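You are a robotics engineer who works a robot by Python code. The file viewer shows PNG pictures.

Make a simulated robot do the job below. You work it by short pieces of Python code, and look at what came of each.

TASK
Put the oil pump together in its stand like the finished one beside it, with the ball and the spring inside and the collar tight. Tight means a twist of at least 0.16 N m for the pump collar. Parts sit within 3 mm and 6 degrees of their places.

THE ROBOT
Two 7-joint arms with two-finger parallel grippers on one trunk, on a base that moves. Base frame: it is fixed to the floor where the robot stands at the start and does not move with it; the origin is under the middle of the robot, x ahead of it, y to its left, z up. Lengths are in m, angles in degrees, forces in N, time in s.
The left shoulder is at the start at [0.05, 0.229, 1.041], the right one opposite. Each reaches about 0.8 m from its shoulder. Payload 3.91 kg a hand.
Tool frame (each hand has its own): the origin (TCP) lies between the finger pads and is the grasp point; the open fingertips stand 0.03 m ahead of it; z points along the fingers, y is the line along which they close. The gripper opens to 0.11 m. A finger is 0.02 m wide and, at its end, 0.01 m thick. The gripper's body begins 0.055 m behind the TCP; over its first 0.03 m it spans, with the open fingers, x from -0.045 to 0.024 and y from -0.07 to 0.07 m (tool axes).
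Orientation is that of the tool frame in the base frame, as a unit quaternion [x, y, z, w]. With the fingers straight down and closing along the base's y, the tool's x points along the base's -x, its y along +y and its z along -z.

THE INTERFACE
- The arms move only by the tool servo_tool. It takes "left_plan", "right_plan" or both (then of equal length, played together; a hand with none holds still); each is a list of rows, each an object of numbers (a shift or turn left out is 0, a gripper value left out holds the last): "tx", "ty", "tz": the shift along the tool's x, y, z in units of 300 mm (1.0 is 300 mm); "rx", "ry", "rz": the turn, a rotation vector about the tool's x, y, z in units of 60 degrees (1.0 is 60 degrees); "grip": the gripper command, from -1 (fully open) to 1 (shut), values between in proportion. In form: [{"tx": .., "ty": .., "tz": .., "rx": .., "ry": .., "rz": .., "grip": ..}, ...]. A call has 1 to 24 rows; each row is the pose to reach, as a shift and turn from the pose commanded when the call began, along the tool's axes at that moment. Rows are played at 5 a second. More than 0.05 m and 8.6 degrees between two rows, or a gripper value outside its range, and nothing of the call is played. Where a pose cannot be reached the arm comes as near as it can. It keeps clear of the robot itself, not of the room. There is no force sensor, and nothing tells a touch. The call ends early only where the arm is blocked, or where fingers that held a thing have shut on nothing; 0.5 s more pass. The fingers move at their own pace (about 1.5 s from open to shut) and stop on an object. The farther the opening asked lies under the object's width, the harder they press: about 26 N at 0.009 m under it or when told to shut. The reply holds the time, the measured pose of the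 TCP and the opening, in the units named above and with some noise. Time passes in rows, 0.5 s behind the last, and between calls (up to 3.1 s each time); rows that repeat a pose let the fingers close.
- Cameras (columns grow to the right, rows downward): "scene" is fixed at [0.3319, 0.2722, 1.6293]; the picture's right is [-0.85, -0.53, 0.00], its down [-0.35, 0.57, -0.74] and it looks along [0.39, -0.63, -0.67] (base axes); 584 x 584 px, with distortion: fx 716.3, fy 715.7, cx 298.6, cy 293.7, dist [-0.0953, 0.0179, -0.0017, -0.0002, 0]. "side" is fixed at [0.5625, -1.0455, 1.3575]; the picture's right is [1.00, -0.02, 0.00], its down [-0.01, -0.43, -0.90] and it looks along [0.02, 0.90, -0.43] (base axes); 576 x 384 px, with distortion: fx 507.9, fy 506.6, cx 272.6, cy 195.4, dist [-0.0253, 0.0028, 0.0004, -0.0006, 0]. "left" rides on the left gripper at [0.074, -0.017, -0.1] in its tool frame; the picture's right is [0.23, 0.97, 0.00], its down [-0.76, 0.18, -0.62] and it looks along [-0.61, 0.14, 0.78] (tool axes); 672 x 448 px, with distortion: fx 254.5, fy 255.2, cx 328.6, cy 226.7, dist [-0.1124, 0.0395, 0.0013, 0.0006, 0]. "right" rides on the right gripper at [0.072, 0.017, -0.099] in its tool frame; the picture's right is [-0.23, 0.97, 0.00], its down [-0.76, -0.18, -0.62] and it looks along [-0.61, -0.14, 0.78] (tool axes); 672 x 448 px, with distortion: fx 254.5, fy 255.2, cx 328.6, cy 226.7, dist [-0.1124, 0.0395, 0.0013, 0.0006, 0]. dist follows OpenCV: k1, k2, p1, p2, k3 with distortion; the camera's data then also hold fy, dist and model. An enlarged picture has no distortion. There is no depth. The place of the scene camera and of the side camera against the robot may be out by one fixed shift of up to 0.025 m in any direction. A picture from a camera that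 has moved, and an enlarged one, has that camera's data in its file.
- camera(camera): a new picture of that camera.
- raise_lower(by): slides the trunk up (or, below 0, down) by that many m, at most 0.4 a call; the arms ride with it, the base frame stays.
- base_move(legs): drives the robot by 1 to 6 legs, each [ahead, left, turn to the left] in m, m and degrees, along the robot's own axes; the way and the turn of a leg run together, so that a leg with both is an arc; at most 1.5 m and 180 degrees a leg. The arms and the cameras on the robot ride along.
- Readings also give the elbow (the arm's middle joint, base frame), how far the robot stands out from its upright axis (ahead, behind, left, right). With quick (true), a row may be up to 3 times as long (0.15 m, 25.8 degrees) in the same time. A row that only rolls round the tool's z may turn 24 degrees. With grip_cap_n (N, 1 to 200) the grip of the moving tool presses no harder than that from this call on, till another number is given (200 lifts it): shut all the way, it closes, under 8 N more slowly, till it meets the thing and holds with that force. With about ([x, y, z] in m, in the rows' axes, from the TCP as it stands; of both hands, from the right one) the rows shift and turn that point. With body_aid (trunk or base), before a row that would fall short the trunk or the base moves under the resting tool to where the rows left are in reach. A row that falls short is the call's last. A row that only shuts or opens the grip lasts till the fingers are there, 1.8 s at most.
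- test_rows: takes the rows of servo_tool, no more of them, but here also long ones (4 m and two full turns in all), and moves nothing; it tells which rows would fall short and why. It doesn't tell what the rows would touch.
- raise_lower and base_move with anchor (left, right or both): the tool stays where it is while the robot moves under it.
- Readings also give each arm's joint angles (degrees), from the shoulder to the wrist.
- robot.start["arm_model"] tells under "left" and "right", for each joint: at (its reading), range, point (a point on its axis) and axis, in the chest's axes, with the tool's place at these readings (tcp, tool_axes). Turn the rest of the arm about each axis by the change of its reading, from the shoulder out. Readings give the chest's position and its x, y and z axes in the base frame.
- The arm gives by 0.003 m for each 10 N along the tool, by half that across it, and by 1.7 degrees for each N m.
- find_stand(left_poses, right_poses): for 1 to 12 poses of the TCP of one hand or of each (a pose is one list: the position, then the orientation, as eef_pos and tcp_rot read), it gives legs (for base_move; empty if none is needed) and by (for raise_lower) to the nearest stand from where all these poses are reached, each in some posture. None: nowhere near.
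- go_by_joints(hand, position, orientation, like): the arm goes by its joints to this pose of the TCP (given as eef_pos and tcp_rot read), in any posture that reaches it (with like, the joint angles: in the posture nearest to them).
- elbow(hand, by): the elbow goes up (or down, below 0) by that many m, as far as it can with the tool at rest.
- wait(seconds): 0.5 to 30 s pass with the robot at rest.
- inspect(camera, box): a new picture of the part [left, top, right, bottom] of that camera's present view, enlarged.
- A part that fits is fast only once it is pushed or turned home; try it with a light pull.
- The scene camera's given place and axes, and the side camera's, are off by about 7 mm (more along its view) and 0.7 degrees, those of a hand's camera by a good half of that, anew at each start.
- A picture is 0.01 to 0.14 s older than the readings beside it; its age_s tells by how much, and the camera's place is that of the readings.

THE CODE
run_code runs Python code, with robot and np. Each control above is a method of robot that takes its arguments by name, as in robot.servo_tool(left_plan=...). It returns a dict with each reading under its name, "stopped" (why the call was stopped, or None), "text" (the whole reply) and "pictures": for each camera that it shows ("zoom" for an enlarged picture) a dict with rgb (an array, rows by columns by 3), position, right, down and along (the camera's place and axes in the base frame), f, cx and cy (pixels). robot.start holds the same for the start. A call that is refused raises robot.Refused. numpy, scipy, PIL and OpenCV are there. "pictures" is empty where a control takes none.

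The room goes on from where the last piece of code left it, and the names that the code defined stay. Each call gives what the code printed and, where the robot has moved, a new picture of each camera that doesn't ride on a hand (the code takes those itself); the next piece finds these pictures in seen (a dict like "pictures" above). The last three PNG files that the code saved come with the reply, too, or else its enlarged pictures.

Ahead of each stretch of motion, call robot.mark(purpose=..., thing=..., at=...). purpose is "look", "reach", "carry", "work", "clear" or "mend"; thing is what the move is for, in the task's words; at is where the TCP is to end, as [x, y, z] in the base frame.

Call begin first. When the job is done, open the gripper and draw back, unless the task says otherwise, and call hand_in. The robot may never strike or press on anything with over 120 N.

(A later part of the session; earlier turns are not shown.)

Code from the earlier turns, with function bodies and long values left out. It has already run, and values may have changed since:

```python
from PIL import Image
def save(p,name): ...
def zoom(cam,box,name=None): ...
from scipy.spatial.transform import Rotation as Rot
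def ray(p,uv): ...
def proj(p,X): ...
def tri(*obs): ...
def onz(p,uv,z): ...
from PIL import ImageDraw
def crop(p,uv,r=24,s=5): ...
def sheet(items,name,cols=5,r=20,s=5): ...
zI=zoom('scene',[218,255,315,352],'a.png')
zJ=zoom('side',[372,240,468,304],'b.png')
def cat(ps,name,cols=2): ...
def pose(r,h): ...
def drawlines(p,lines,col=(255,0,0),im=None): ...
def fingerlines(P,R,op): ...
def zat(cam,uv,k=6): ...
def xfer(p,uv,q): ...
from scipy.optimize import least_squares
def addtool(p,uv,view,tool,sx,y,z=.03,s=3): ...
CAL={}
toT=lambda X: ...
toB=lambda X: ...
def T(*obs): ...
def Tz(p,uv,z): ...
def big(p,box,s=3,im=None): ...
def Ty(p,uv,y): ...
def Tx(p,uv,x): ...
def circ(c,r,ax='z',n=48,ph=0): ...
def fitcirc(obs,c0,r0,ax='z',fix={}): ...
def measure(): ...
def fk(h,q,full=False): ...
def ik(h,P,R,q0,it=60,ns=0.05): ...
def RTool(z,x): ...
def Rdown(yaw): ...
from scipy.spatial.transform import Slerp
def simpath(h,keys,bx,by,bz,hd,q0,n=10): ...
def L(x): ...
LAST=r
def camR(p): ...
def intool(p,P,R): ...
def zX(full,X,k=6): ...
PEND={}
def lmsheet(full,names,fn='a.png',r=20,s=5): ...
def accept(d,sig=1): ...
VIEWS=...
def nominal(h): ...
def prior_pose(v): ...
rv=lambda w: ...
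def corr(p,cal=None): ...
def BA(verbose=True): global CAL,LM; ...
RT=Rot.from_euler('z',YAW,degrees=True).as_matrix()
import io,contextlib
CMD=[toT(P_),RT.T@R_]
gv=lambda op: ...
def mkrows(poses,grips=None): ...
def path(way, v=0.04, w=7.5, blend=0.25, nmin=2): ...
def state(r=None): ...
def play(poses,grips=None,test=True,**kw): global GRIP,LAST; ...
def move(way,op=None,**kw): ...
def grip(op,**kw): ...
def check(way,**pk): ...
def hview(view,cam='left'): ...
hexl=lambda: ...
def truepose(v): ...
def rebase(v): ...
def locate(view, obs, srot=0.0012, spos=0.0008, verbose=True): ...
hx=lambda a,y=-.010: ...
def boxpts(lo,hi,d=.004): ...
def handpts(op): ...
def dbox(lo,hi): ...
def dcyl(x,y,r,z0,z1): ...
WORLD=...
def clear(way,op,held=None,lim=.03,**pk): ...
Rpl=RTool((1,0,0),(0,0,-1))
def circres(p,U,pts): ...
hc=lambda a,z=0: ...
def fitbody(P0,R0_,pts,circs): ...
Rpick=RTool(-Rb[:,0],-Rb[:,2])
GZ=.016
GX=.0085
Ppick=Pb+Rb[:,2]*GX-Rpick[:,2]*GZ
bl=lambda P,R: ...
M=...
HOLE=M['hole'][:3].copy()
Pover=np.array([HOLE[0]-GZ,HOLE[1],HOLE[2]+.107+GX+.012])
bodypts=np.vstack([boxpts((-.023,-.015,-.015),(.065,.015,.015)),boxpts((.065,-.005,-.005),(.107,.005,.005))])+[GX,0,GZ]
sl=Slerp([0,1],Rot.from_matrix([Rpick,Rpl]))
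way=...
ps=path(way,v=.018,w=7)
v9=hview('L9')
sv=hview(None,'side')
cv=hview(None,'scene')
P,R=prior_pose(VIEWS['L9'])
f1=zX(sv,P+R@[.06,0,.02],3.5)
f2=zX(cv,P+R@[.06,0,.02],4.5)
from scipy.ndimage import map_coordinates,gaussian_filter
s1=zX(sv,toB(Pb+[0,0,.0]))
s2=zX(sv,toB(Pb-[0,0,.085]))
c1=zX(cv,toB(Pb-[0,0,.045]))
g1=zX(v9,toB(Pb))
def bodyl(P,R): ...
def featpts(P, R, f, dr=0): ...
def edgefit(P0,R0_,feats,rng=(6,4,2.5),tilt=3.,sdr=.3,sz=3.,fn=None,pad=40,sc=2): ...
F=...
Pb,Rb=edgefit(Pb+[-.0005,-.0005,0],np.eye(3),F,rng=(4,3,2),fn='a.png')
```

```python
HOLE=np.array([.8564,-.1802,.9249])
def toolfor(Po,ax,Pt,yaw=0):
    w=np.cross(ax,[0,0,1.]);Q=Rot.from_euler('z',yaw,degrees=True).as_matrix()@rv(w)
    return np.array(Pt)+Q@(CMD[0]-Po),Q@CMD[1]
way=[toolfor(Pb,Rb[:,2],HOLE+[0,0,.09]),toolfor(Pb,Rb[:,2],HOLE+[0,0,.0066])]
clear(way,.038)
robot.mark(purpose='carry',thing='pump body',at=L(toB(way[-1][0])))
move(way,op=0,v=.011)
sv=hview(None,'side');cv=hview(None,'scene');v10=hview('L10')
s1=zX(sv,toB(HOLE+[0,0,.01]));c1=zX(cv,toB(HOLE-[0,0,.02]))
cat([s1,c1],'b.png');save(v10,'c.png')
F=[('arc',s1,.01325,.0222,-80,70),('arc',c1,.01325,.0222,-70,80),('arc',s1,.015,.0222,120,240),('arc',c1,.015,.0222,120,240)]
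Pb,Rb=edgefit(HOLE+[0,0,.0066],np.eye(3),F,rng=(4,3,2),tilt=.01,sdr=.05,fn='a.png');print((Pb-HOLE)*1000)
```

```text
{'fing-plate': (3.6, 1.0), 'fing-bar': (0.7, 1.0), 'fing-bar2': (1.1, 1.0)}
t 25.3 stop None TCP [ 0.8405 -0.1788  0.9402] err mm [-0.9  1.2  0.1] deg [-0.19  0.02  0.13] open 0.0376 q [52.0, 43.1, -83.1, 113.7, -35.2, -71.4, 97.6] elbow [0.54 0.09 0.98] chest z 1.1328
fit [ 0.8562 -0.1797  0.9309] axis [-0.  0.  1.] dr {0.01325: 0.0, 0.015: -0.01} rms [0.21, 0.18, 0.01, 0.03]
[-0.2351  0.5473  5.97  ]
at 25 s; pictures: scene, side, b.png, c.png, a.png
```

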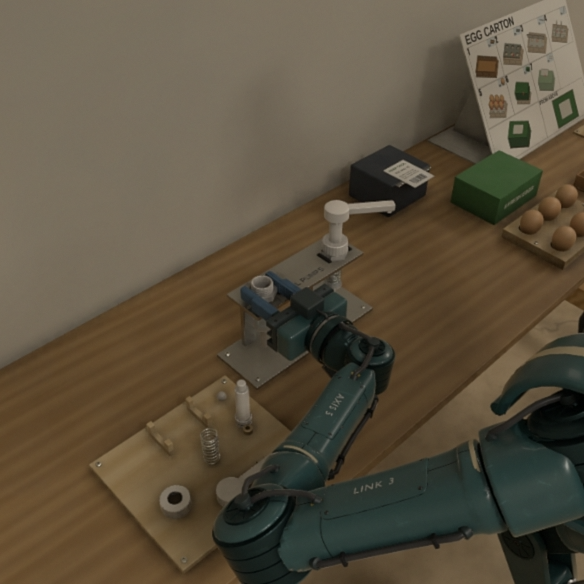

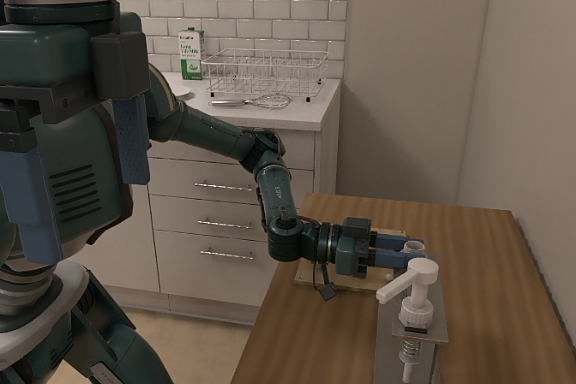

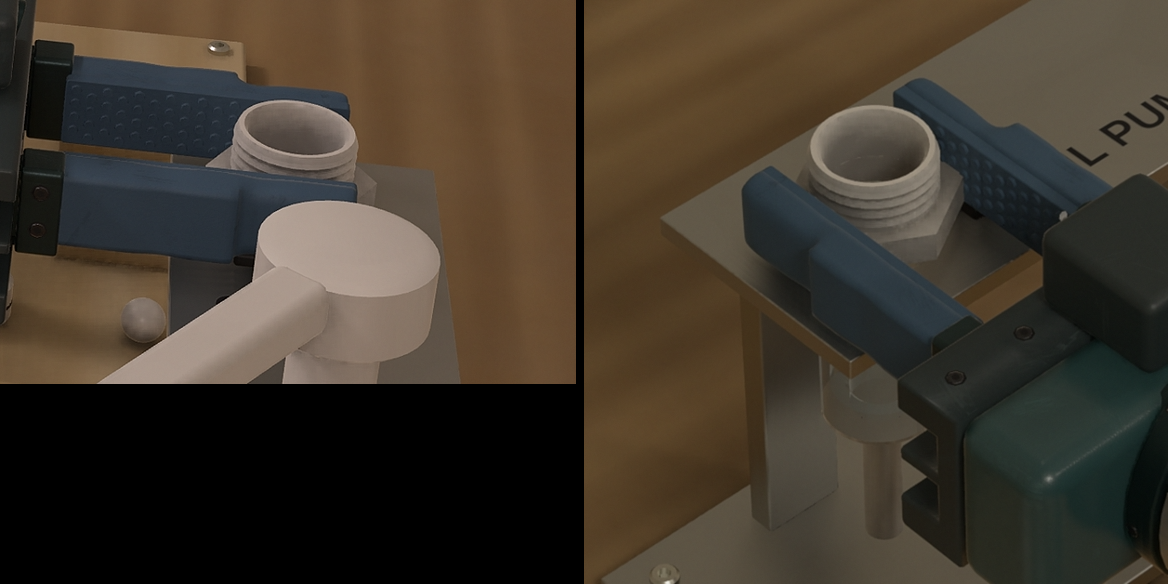

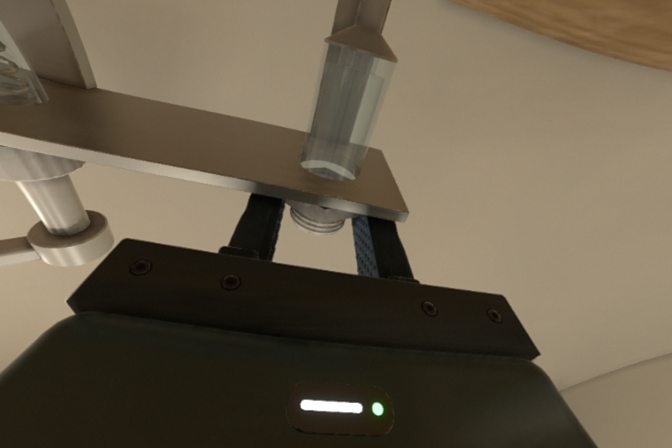

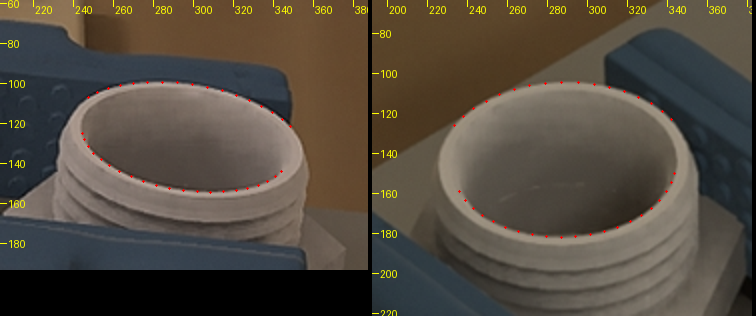

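```python
P1=CMD[0]+[.0002,-.0004,0]
play([(P1,CMD[1]),(P1,CMD[1])],[1.,gv(.042)])
sv=hview(None,'side');cv=hview(None,'scene')
s1=zX(sv,toB(HOLE+[0,0,.01]));c1=zX(cv,toB(HOLE-[0,0,.02]))
cat([s1,c1],'b.png')
def mouthF(s1,c1): return [('arc',s1,.01325,.0222,-80,70),('arc',c1,.01325,.0222,-70,80),('arc',s1,.015,.0222,120,240),('arc',c1,.015,.0222,120,240)]
Pb,Rb=edgefit(HOLE,np.eye(3),mouthF(s1,c1),rng=(4,3,2),tilt=.01,sdr=.05,fn='a.png');print((Pb-HOLE)*1000)
```

```text
t 26.1 stop None TCP [ 0.8413 -0.1808  0.9397] err mm [-0.3 -0.4 -0.4] deg [-0.19  0.02 -0.03] open 0.0427 q [52.0, 42.8, -83.1, 113.7, -35.2, -71.5, 97.5] elbow [0.54 0.1  0.99] chest z 1.1328
fit [ 0.856  -0.1801  0.9249] axis [ 0. -0.  1.] dr {0.01325: -0.0, 0.015: -0.01} rms [0.2, 0.17, 0.04, 0.15]
[-0.3843  0.1394  0.0085]
at 26 s; pictures: scene, side, b.png, a.png
```

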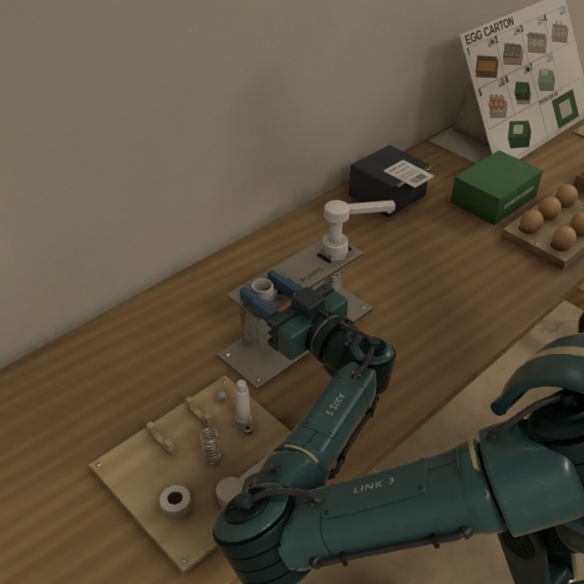

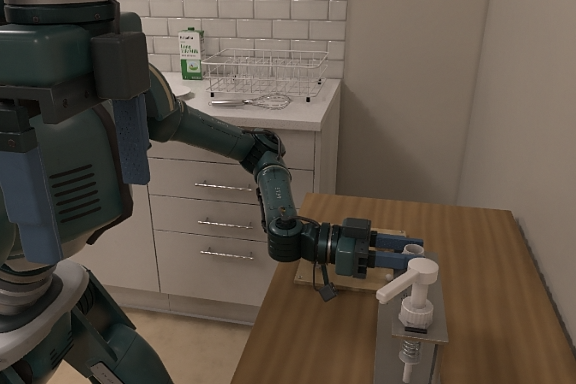

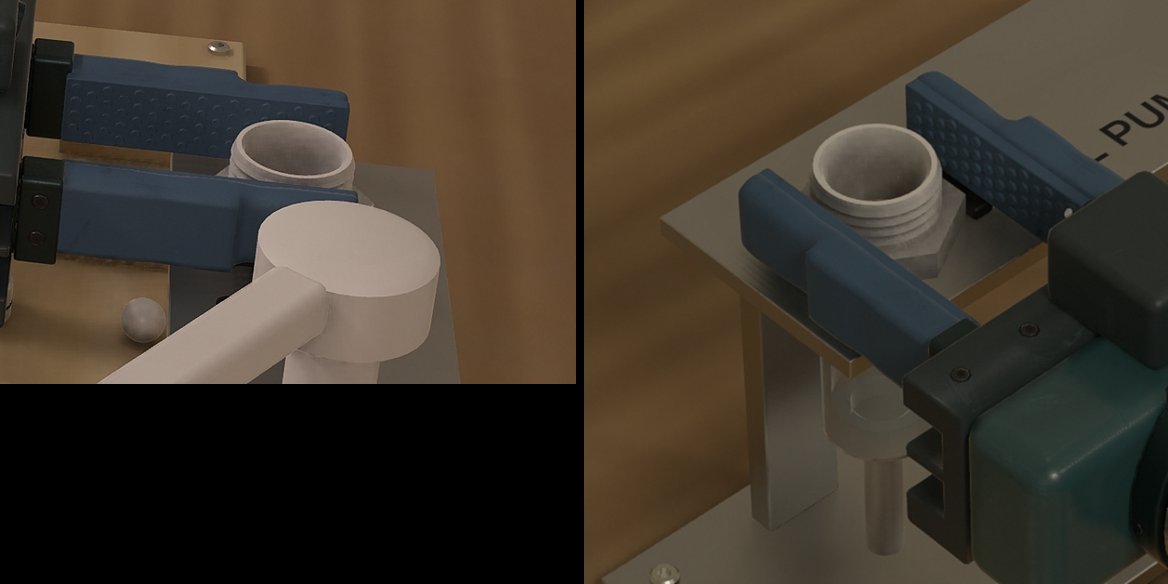

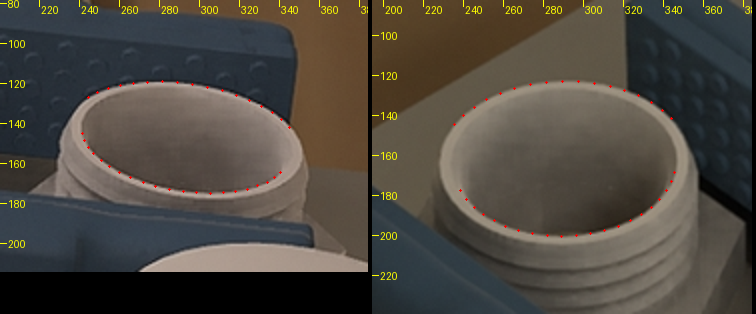

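```python
WORLD['body']=dcyl(HOLE[0],HOLE[1],.016,.8,.9471)
BALL=toT(LM['ball']);print(BALL,M['collar bot'],toT(LM['T+-']))
Rball=Rdown(-48);Pball=BALL+[0,0,.0247]
sl=Slerp([0,1],Rot.from_matrix([CMD[1],Rball]))
way=[(CMD[0]+[-.005,0,.045],CMD[1]),(np.array([.83,-.10,1.0]),sl(.7).as_matrix()),(Pball+[0,0,.10],Rball),(Pball+[0,0,.028],Rball)]
clear(way,.043,v=.028);check(way,v=.028);clear(way+[(Pball,Rball)],.043,v=.028)
```

```text
[ 0.8269 -0.0707  0.8159] [0.7297 0.0852 0.8091 0.0199] [ 0.8513 -0.0954  0.8114]
{'fing-plate': (6.9, 0.02), 'fing-bar': (3.5, 0.02), 'fing-bar2': (3.8, 0.02), 'fing-body': (5.3, 0.04), 'fing-piston': (17.3, 0.94), 'palm-plate': (10.4, 1.0), 'fing-cradle': (14.1, 1.0), 'palm-bar': (27.7, 0.98), 'fing-ball': (21.0, 1.0), 'fing-tray': (29.6, 1.0)}
19 rows: every row is in reach
{'fing-plate': (6.9, 0.02), 'fing-bar': (3.5, 0.02), 'fing-bar2': (3.8, 0.02), 'fing-body': (5.3, 0.04), 'fing-piston': (17.3, 0.89), 'fing-cradle': (10.2, 1.0), 'palm-plate': (10.4, 0.95), 'palm-bar': (27.7, 0.93), 'fing-ball': (14.1, 0.98), 'fing-tray': (1.6, 1.0), 'palm-piston': (5.0, 1.0), 'fing-table': (12.6, 1.0), 'cam-piston': (25.4, 1.0)}
at 26 s; pictures: scene, side
```

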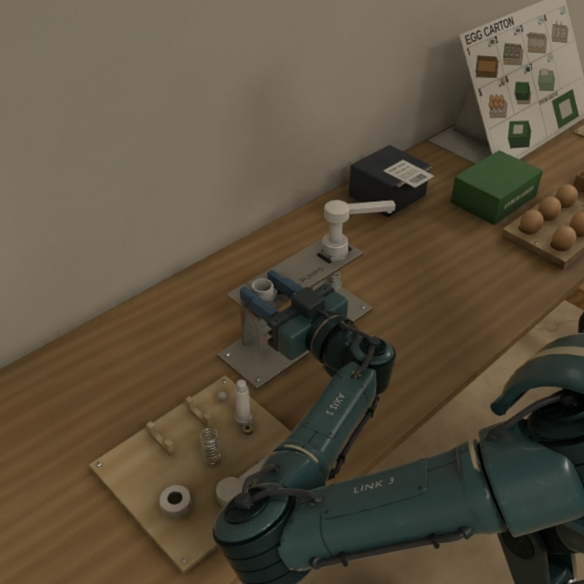

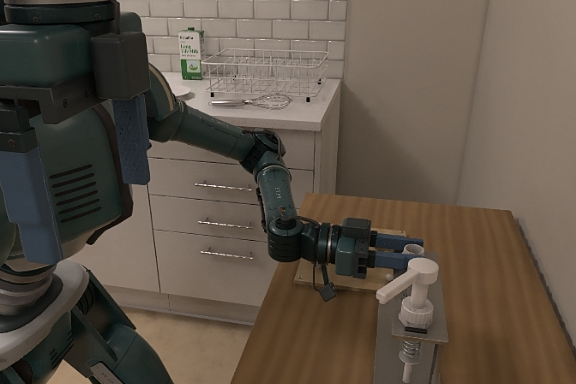

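```python
w0=(CMD[0]+[-.004,0,.035],CMD[1])
robot.mark(purpose='clear',thing='pump body',at=L(toB(w0[0])))
move([w0],op=.048,v=.022)
robot.mark(purpose='reach',thing='ball',at=L(toB(Pball)))
clear(way[1:],.034,v=.028)
move(way[1:],op=.034,v=.028)
v11=hview('L11');save(v11,'b.png')
lmsheet(v11,['T+-','ball'],r=125,s=1)
sv=hview(None,'side');cv=hview(None,'scene');P,R=prior_pose(VIEWS['L11'])
f1=zX(sv,P+R@[0,0,.01],4);f2=zX(cv,P+R@[0,0,.01],4)
cat([drawlines(corr(f),fingerlines(P,R,LAST['left_opening'])) for f in(f1,f2)],'c.png')
```

```text
t 27.4 stop None TCP [ 0.8365 -0.1805  0.9749] err mm [-1.1 -0.1 -0.2] deg [-0.27  0.01  0.05] open 0.0486 q [54.9, 44.2, -81.6, 118.3, -30.4, -73.3, 93.6] elbow [0.54 0.1  1.  ] chest z 1.132
{'fing-body': (12.6, 0.31), 'fing-piston': (17.3, 0.94), 'palm-plate': (10.4, 1.0), 'fing-ball': (18.3, 1.0), 'fing-cradle': (17.0, 1.0), 'palm-bar': (27.7, 0.98), 'fing-tray': (29.6, 1.0)}
t 31.5 stop None TCP [ 0.8277 -0.0709  0.8696] err mm [ 0.8 -0.2  1. ] deg [-0.03 -0.11  0.03] open 0.0344 q [82.8, 44.2, -92.6, 82.4, 85.9, -81.7, -9.1] elbow [0.58 0.1  1.1 ] chest z 1.1321
at 31 s; pictures: scene, side, b.png, a.png, c.png
```

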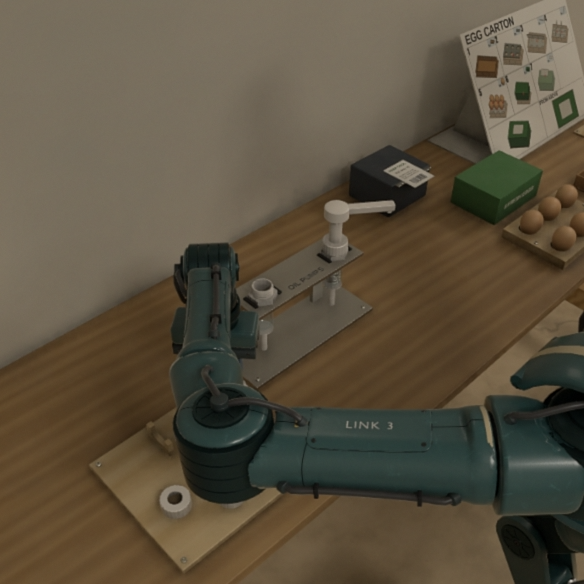

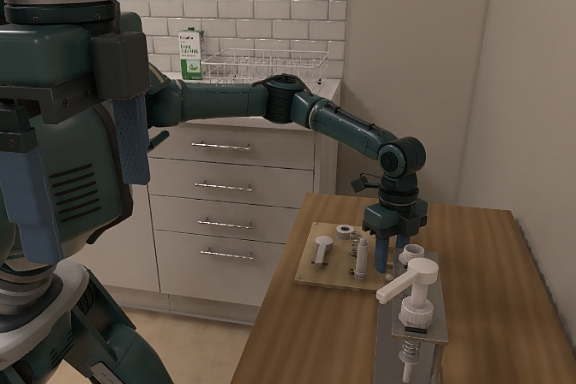

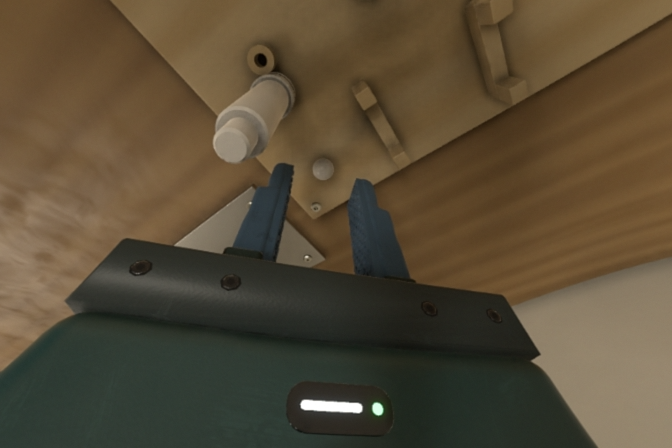

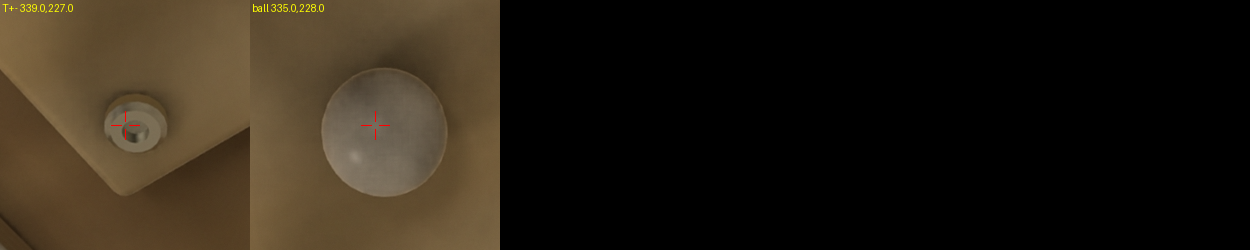

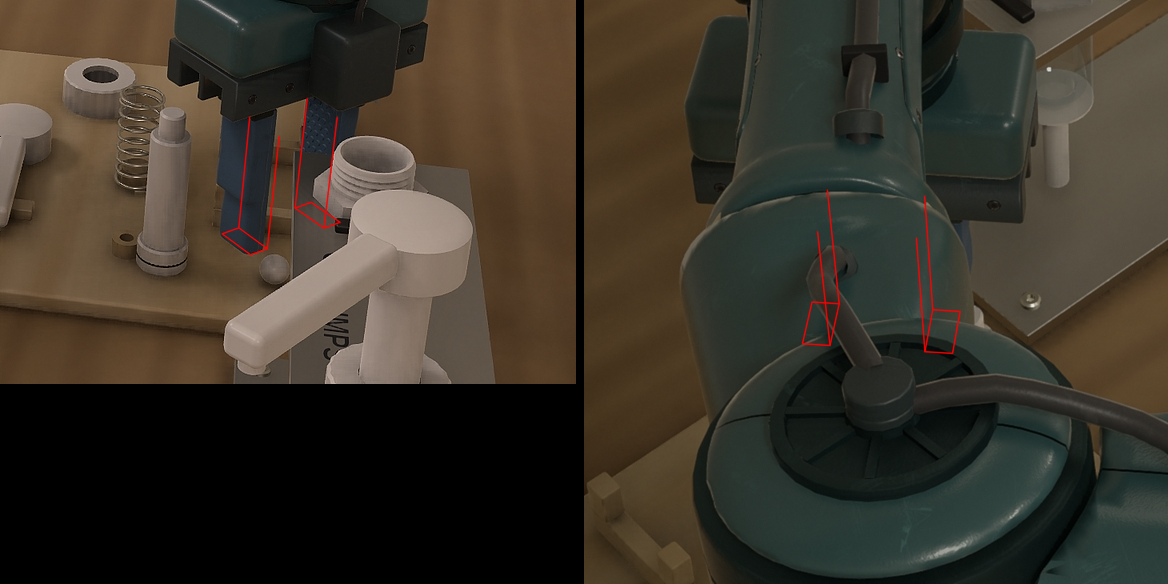

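```python
accept({'T+-':(135.5,132),'ball':(384.5,132.5)},1.3)
lmsheet(v11,['ptop','ring'],r=130,s=1)
```

```text
at 31 s; pictures: a.png
```

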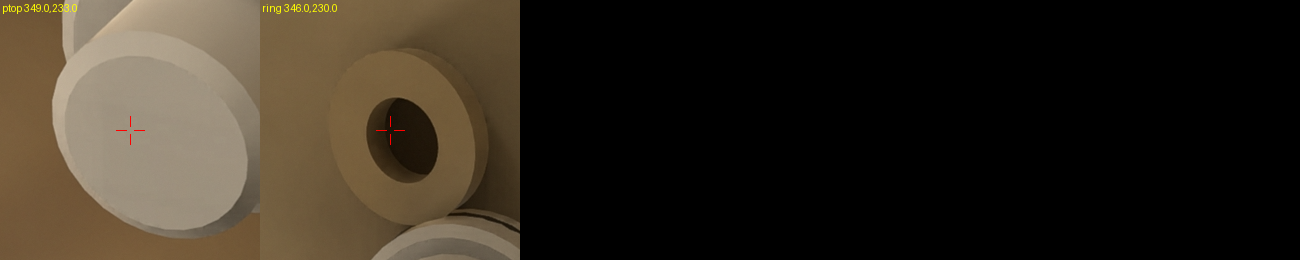

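```python
accept({'ptop':(157.5,141.5)},2.5);accept({'ring':(402,140.5)},1.3)
BA(False)
with contextlib.redirect_stdout(io.StringIO()): M=measure()
P,R=truepose('L11');print('true-cmd',(P-CMD[0])*1000,np.degrees(Rot.from_matrix(R@CMD[1].T).as_rotvec()),CAL['left'])
HOLE,_=edgefit(np.r_[HOLE[:2],LM['S++'][2]],np.eye(3),[('arc',zI,.0157,0,-180,180),('arc',zJ,.0157,0,-170,-60)],rng=(3,2),tilt=.01,sz=.01)
BALL=toT(LM['ball']);print(BALL,HOLE)
rebase('L11');Pball=BALL+[0,0,.0243]
robot.mark(purpose='reach',thing='ball',at=L(toB(Pball)))
move([(Pball,Rball)],op=.026,v=.011)
v12=hview('L12');ga=zX(v12,toB(BALL))
print(proj(corr(ga),toB(BALL)))
P,R=prior_pose(VIEWS['L12']);print('wanted',proj(corr(ga),P+R@[0,0,.0243]))
save(ga,'a.png')
```

```text
true-cmd [ 0.1339 -0.2576  0.4966] [-0.0043 -0.0737  0.0268] [ 0.0032  0.0015 -0.0002 -0.0005  0.0021  0.0065]
fit [ 0.8567 -0.1801  0.925 ] axis [-0. -0.  1.] dr {0.0157: -0.17} rms [0.18, 0.53]
[ 0.8273 -0.0706  0.8159] [ 0.8567 -0.1801  0.925 ]
t 32.7 stop None TCP [ 0.8268 -0.069   0.8413] err mm [-0.4  1.6  1.1] deg [-0.03 -0.11  0.03] open 0.0262 q [79.9, 43.5, -93.1, 80.8, 84.3, -78.9, -9.6] elbow [0.58 0.1  1.09] chest z 1.1321
[[337.7415 227.203 ]]
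wanted [[342.7976 225.5718]]
at 33 s; pictures: scene, side, a.png
```

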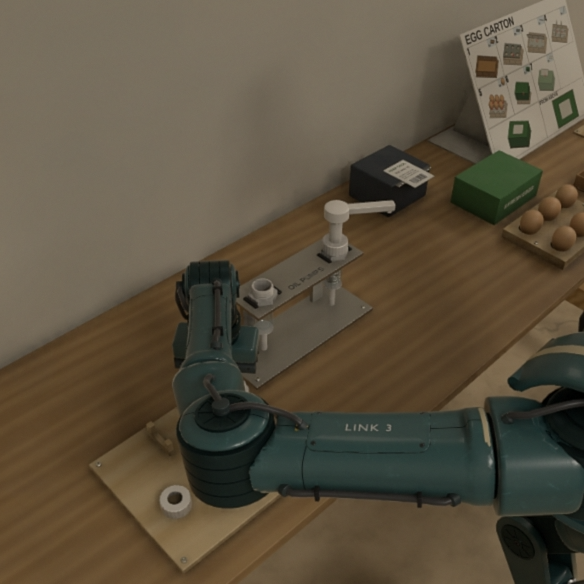

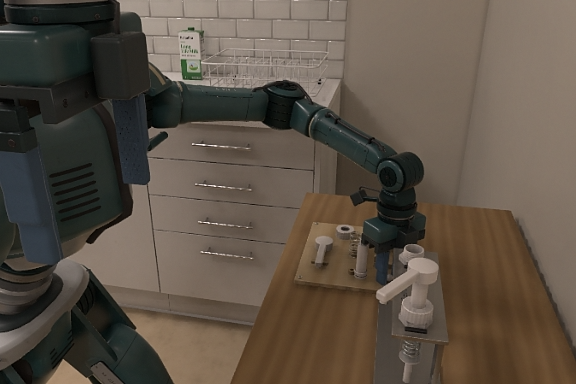

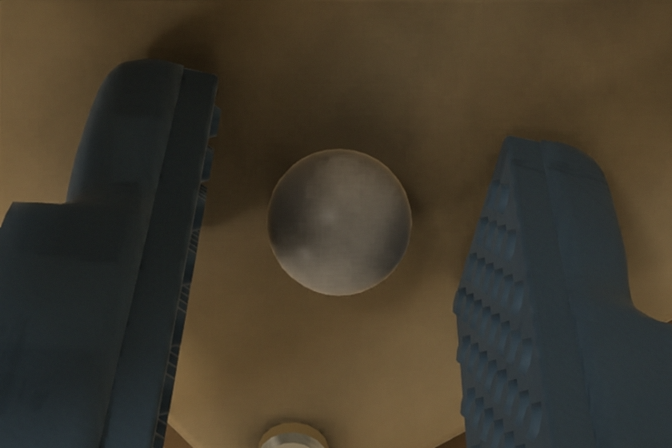

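```python
grip(.008)
v13=hview('L13');ga=zX(v13,toB(BALL));save(ga,'a.png')
MOUTH=HOLE+[-.0004,.0001,.0222]
Pdrop=MOUTH+[0,0,.0318]
way=[(Pball+[0,0,.10],Rball),(np.array([.838,-.115,1.0]),Rball),(Pdrop+[0,0,.02],Rball),(Pdrop,Rball)]
clear(way,.014,v=.02);check(way,v=.02)
```

```text
t 33.5 stop None TCP [ 0.8268 -0.069   0.8413] err mm [-0.4  1.6  1.1] deg [-0.03 -0.11  0.03] open 0.0128 q [79.9, 43.5, -93.0, 80.8, 84.3, -78.9, -9.6] elbow [0.58 0.1  1.09] chest z 1.1321
{'fing-table': (14.6, 0.02), 'fing-tray': (3.6, 0.02), 'fing-piston': (20.1, 0.02), 'fing-ball': (0.1, 0.02), 'fing-cradle': (19.0, 0.02), 'palm-plate': (10.2, 0.02), 'palm-bar': (27.5, 0.02), 'palm-piston': (6.3, 0.02), 'cam-piston': (27.4, 0.02), 'fing-body': (1.9, 1.0), 'fing-bar': (19.8, 1.0), 'fing-bar2': (19.8, 1.0), 'fing-plate': (23.8, 1.0)}
15 rows: every row is in reach
at 34 s; pictures: scene, side, a.png
```

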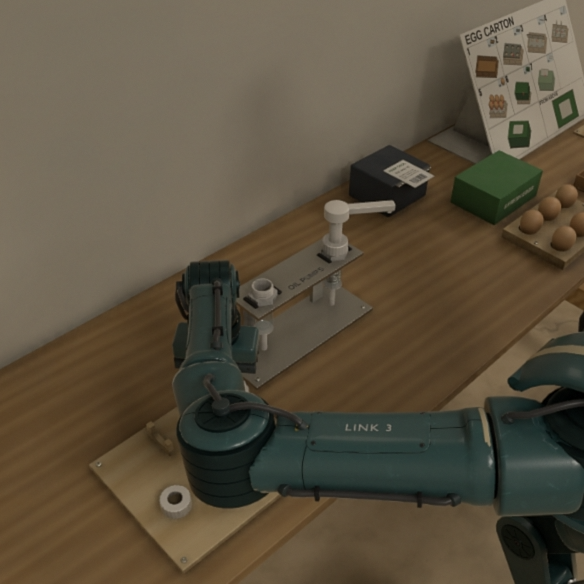

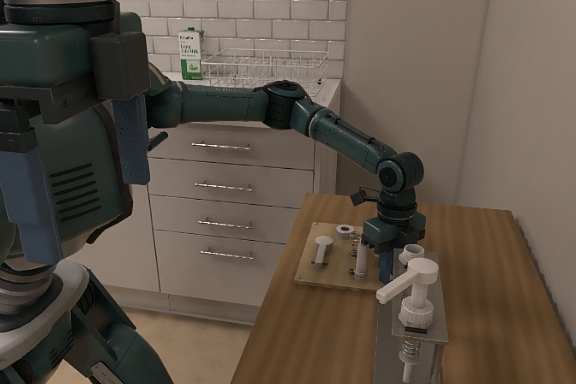

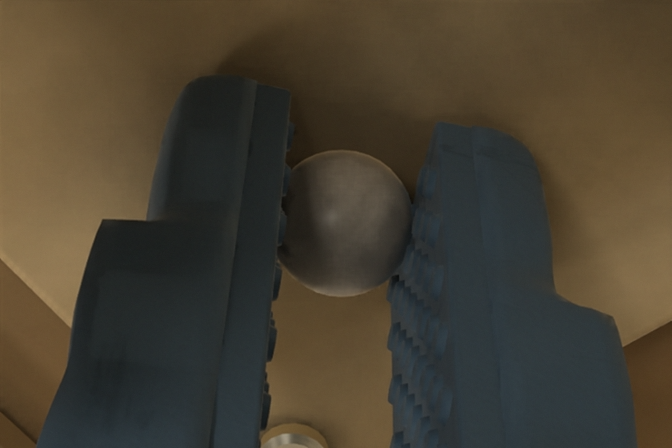

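```python
del WORLD['ball']
robot.mark(purpose='carry',thing='ball',at=L(toB(Pdrop)))
move(way,op=.008,v=.016)
v14=hview('L14');ga=zX(v14,toB(MOUTH),4)
sv=hview(None,'side');cv=hview(None,'scene');s1=zX(sv,toB(MOUTH));c1=zX(cv,toB(MOUTH-[0,0,.04]))
cat([drawlines(corr(ga),[circ(MOUTH,.01325)]),s1,c1],'a.png')
```

```text
t 37.4 stop None TCP [ 0.8552 -0.1804  0.9812] err mm [-1.1 -0.4  2.2] deg [-0.03 -0.11  0.03] open 0.0128 q [94.0, 27.1, -89.0, 72.6, 92.5, -93.7, -2.0] elbow [0.63 0.02 1.15] chest z 1.1293
at 37 s; pictures: scene, side, a.png
```

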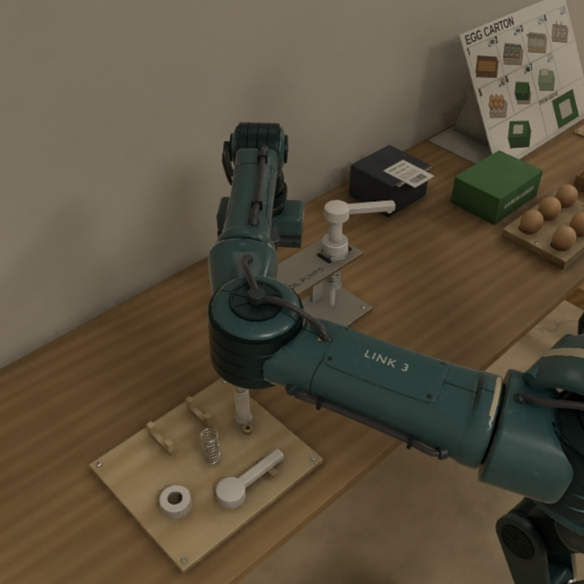

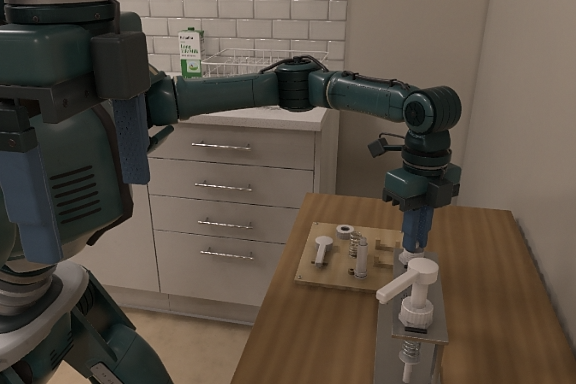

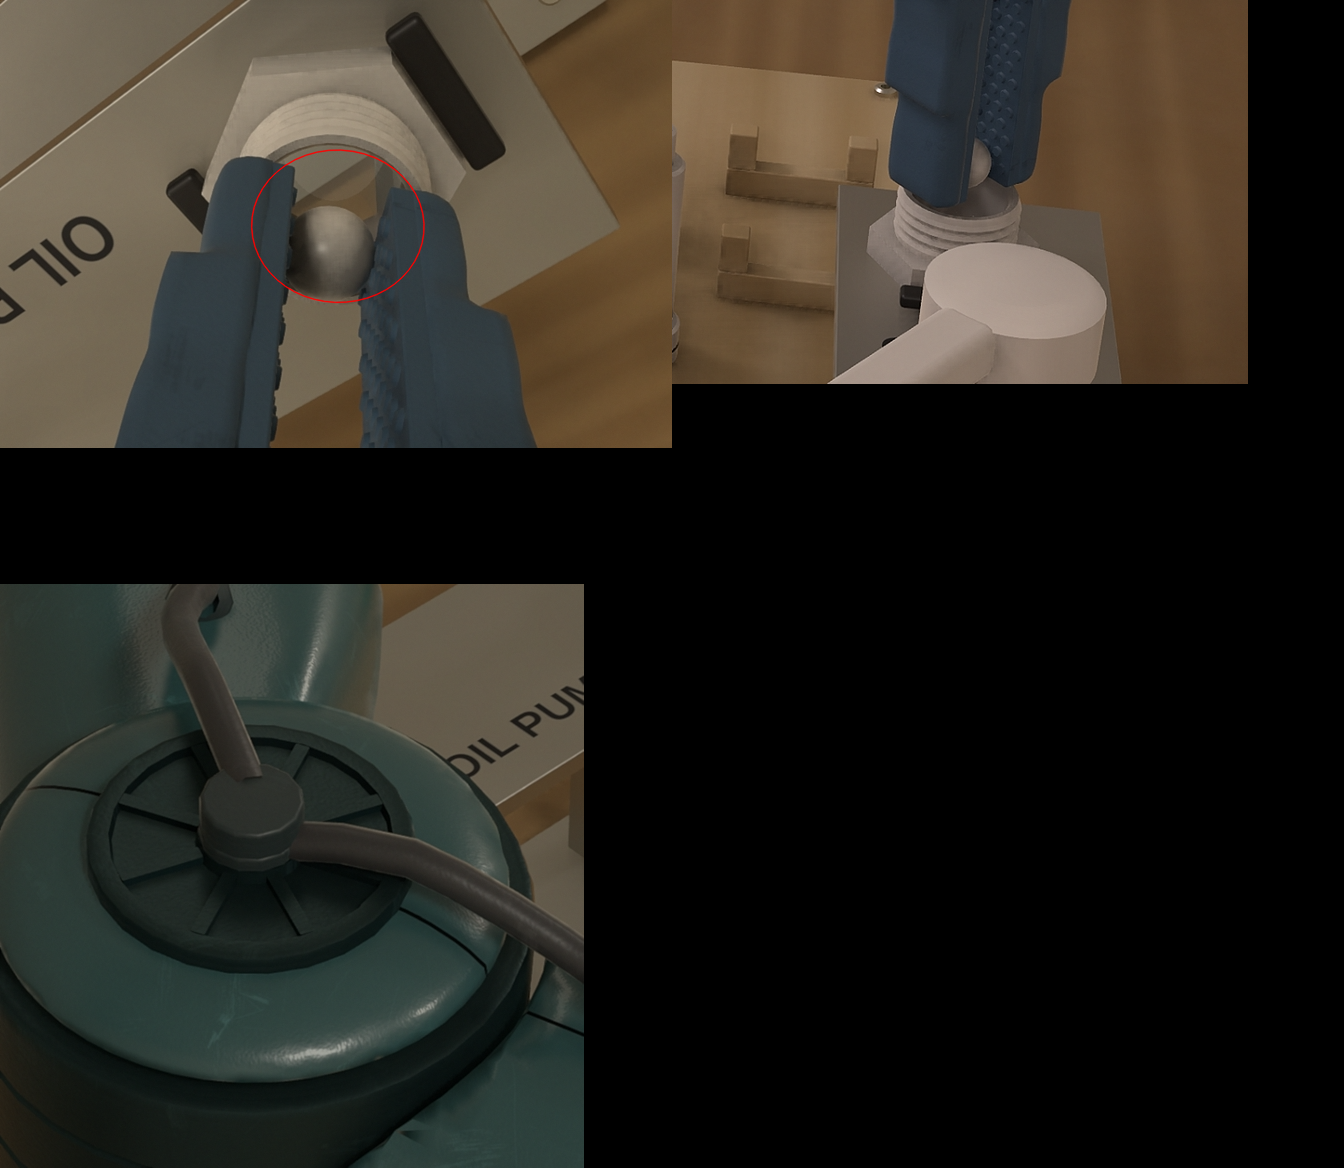

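```python
print('ball at',T((ga,(329,253)),(s1,(296,165))),MOUTH)
grip(.019)
v15=hview('L15');save(v15,'b.png')
lmsheet(v15,['S++','S-+','T+-'],r=50,s=2)
sv=hview(None,'side');s1=zX(sv,toB(MOUTH-[0,0,.03]),3);ga=zX(v15,toB(MOUTH),4);cat([ga,s1],'c.png')
```

```text
ball at (array([ 0.8565, -0.1807,  0.955 ]), [1.2, 1.2]) [ 0.8563 -0.18    0.9472]
t 38.2 stop None TCP [ 0.8553 -0.1805  0.9812] err mm [-1.  -0.4  2.2] deg [-0.03 -0.11  0.03] open 0.0186 q [94.0, 27.0, -89.0, 72.6, 92.5, -93.6, -2.0] elbow [0.63 0.02 1.15] chest z 1.1293
at 38 s; pictures: scene, side, b.png, a.png, c.png
```

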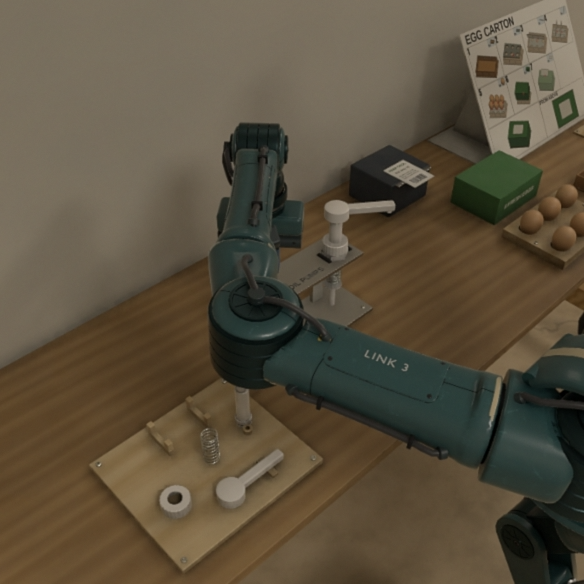

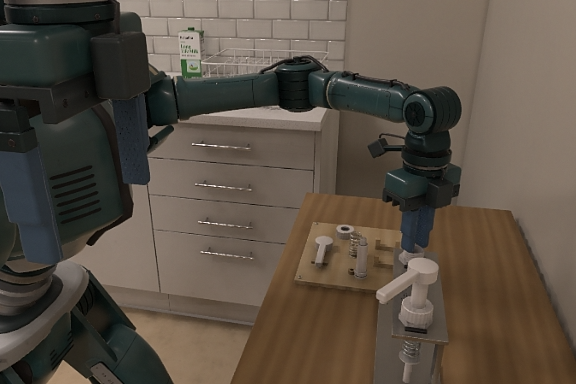

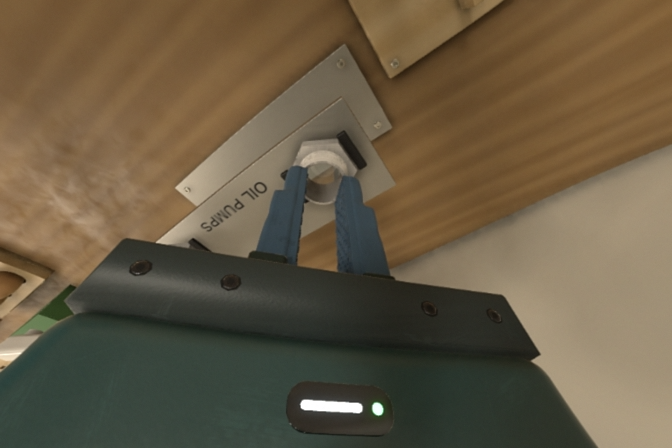

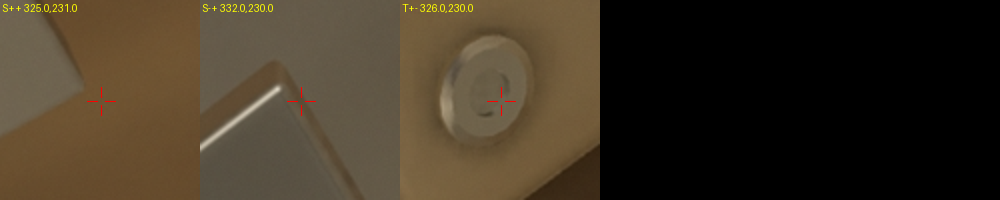

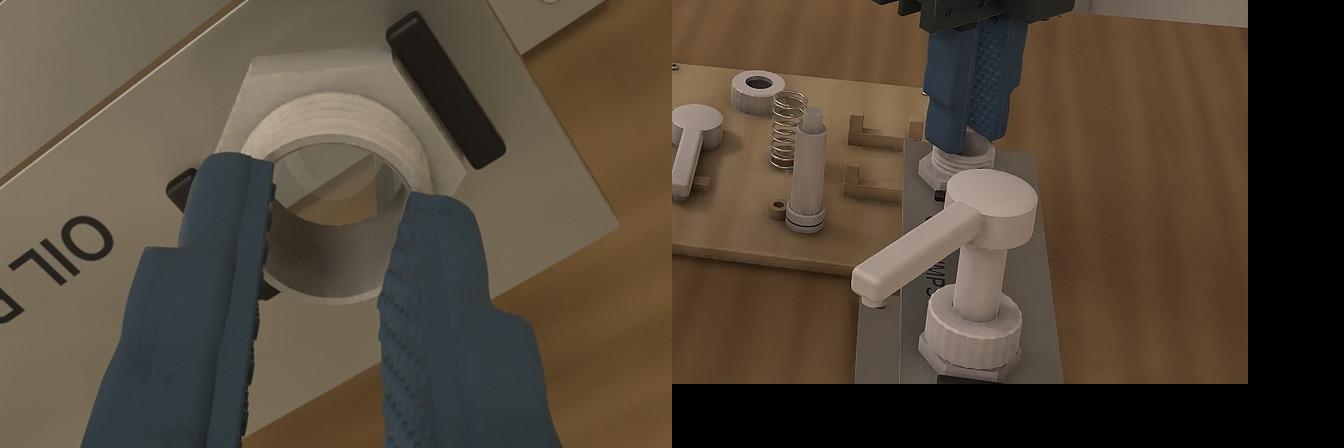

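```python
def pend(d,sig=1.3):
    out=[]
    for n,xy in d.items():
        p,uv,r,s,i=PEND[n];W=2*r*s
        out.append((toT(LM[n]),p,(uv[0]-r+(xy[0]-(i%5)*W)/s-.5,uv[1]-r+(xy[1]-(i//5)*W)/s-.5),sig))
    return out
locate('L15',pend({'S++':(85,88),'S-+':(281,86),'T+-':(490,93)}))
print(M['spring top'],M['spring bot'])
SPR=np.r_[(M['spring top'][:2]*3+M['spring bot'][:2])/4,.8595]
Pspr=SPR+[0,0,.015]
way=[(CMD[0]+[0,0,.022],Rball),(np.array([.80,-.06,.995]),Rball),(Pspr+[0,0,.075],Rball),(Pspr+[0,0,.025],Rball)]
clear(way+[(Pspr,Rball)],.04);check(way,v=.028)
robot.mark(purpose='reach',thing='spring',at=L(toB(Pspr)))
way[-1]=(Pspr,Rball)
move(way,op=.04,v=.024)
v16=hview('L16');ga=zX(v16,toB(SPR-[0,0,.02]),4)
sv=hview(None,'side');cv=hview(None,'scene');s1=zX(sv,toB(SPR));c1=zX(cv,toB(MOUTH-[0,0,.05]))
cat([ga,s1,c1],'b.png');lmsheet(v16,['ptop','T+-','postc'],r=130,s=1)
```

```text
L15 true [ 0.856  -0.18    0.9813] true-cmd [-0.3  -0.02  2.26] [-0.07 -0.07  0.03] res [-0.1  0.2  0.2  0.3  0.  -0.4  1.4  0.2  0.6  0.3  0.1 -0. ]
[0.7569 0.0049 0.859  0.0114] [0.7572 0.005  0.8097 0.0115]
{'fing-plate': (28.4, 0.04), 'fing-bar': (24.4, 0.04), 'fing-bar2': (24.4, 0.04), 'fing-body': (7.7, 0.04), 'fing-spring': (8.5, 0.96), 'fing-cradle2': (24.5, 1.0)}
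12 rows: every row is in reach
t 41.7 stop None TCP [0.7572 0.0053 0.8739] err mm [ 0.3  0.4 -0.6] deg [-0.03 -0.11  0.03] open 0.0395 q [83.0, 62.8, -93.3, 98.7, 85.4, -81.0, -11.4] elbow [0.51 0.17 1.11] chest z 1.1321
at 42 s; pictures: scene, side, b.png, a.png
```

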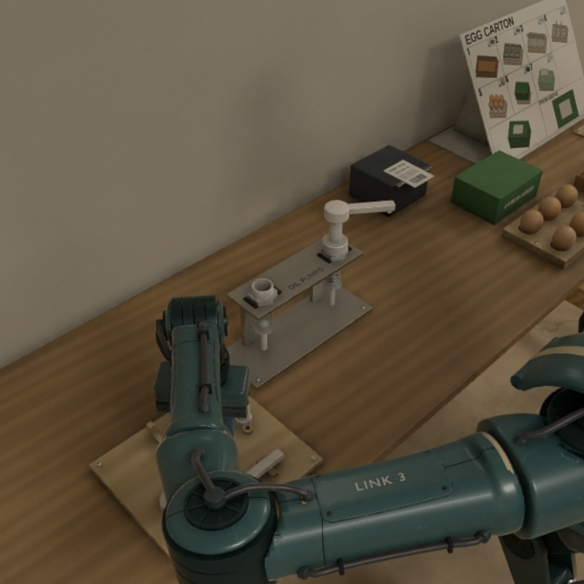

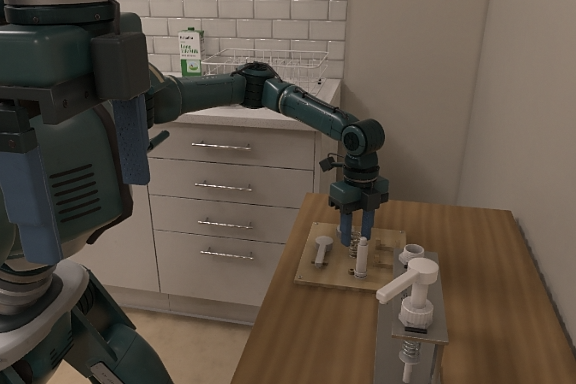

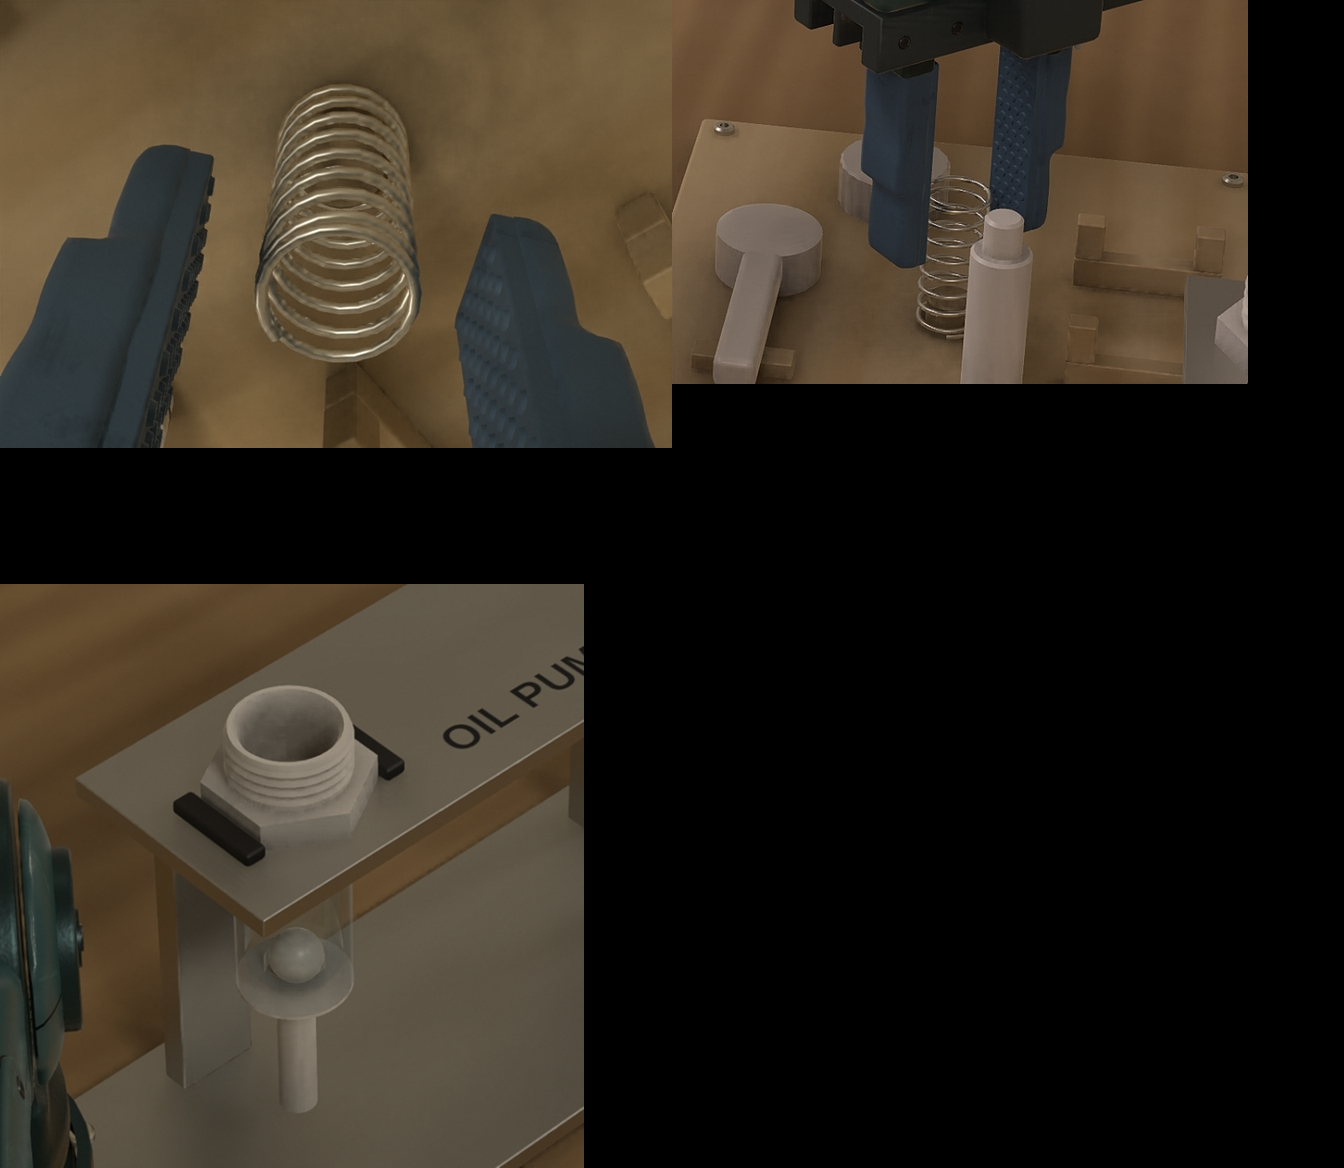

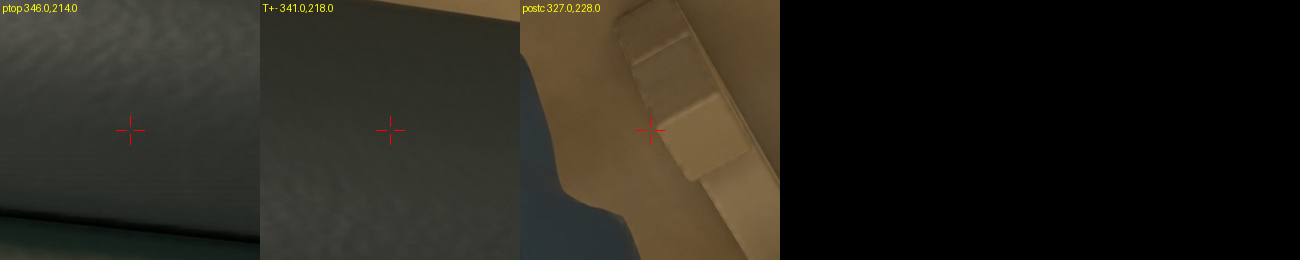

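```python
s2=zX(sv,toB(MOUTH))
Pb,_=edgefit(HOLE,np.eye(3),mouthF(s2,c1),rng=(4,3,2),tilt=.01,sdr=.05);print((Pb-HOLE)*1000);MOUTH=Pb+[0,0,.0222]
def toolcirc(view,z,r,x=0,y=0):
    P,R=CAL.get('pose_'+view) or prior_pose(VIEWS[view]);P=toT(P);R=RT.T@R
    return circ(P+R@[x,y,z],r,(R[:,0],R[:,1]))
im0=drawlines(corr(ga),[toolcirc('L16',.0155,.0115),toolcirc('L16',.065,.0115)])
grip(.0185)
v17=hview('L17');gb=zX(v17,toB(SPR-[0,0,.02]),4)
cat([im0,drawlines(corr(gb),[toolcirc('L17',.0155,.0115),toolcirc('L17',.065,.0115)])],'a.png')
```

```text
fit [ 0.8564 -0.1799  0.925 ] axis [-0. -0.  1.] dr {0.01325: 0.0, 0.015: -0.01} rms [0.19, 0.19, 0.19, 0.01]
[-0.2987  0.1629 -0.0292]
t 42.5 stop None TCP [0.7556 0.0047 0.8749] err mm [-1.4 -0.2  0.4] deg [-0.03 -0.11  0.03] open 0.022 q [83.1, 62.8, -93.3, 98.7, 85.4, -81.1, -11.4] elbow [0.51 0.17 1.11] chest z 1.1321
at 43 s; pictures: scene, side, a.png
```

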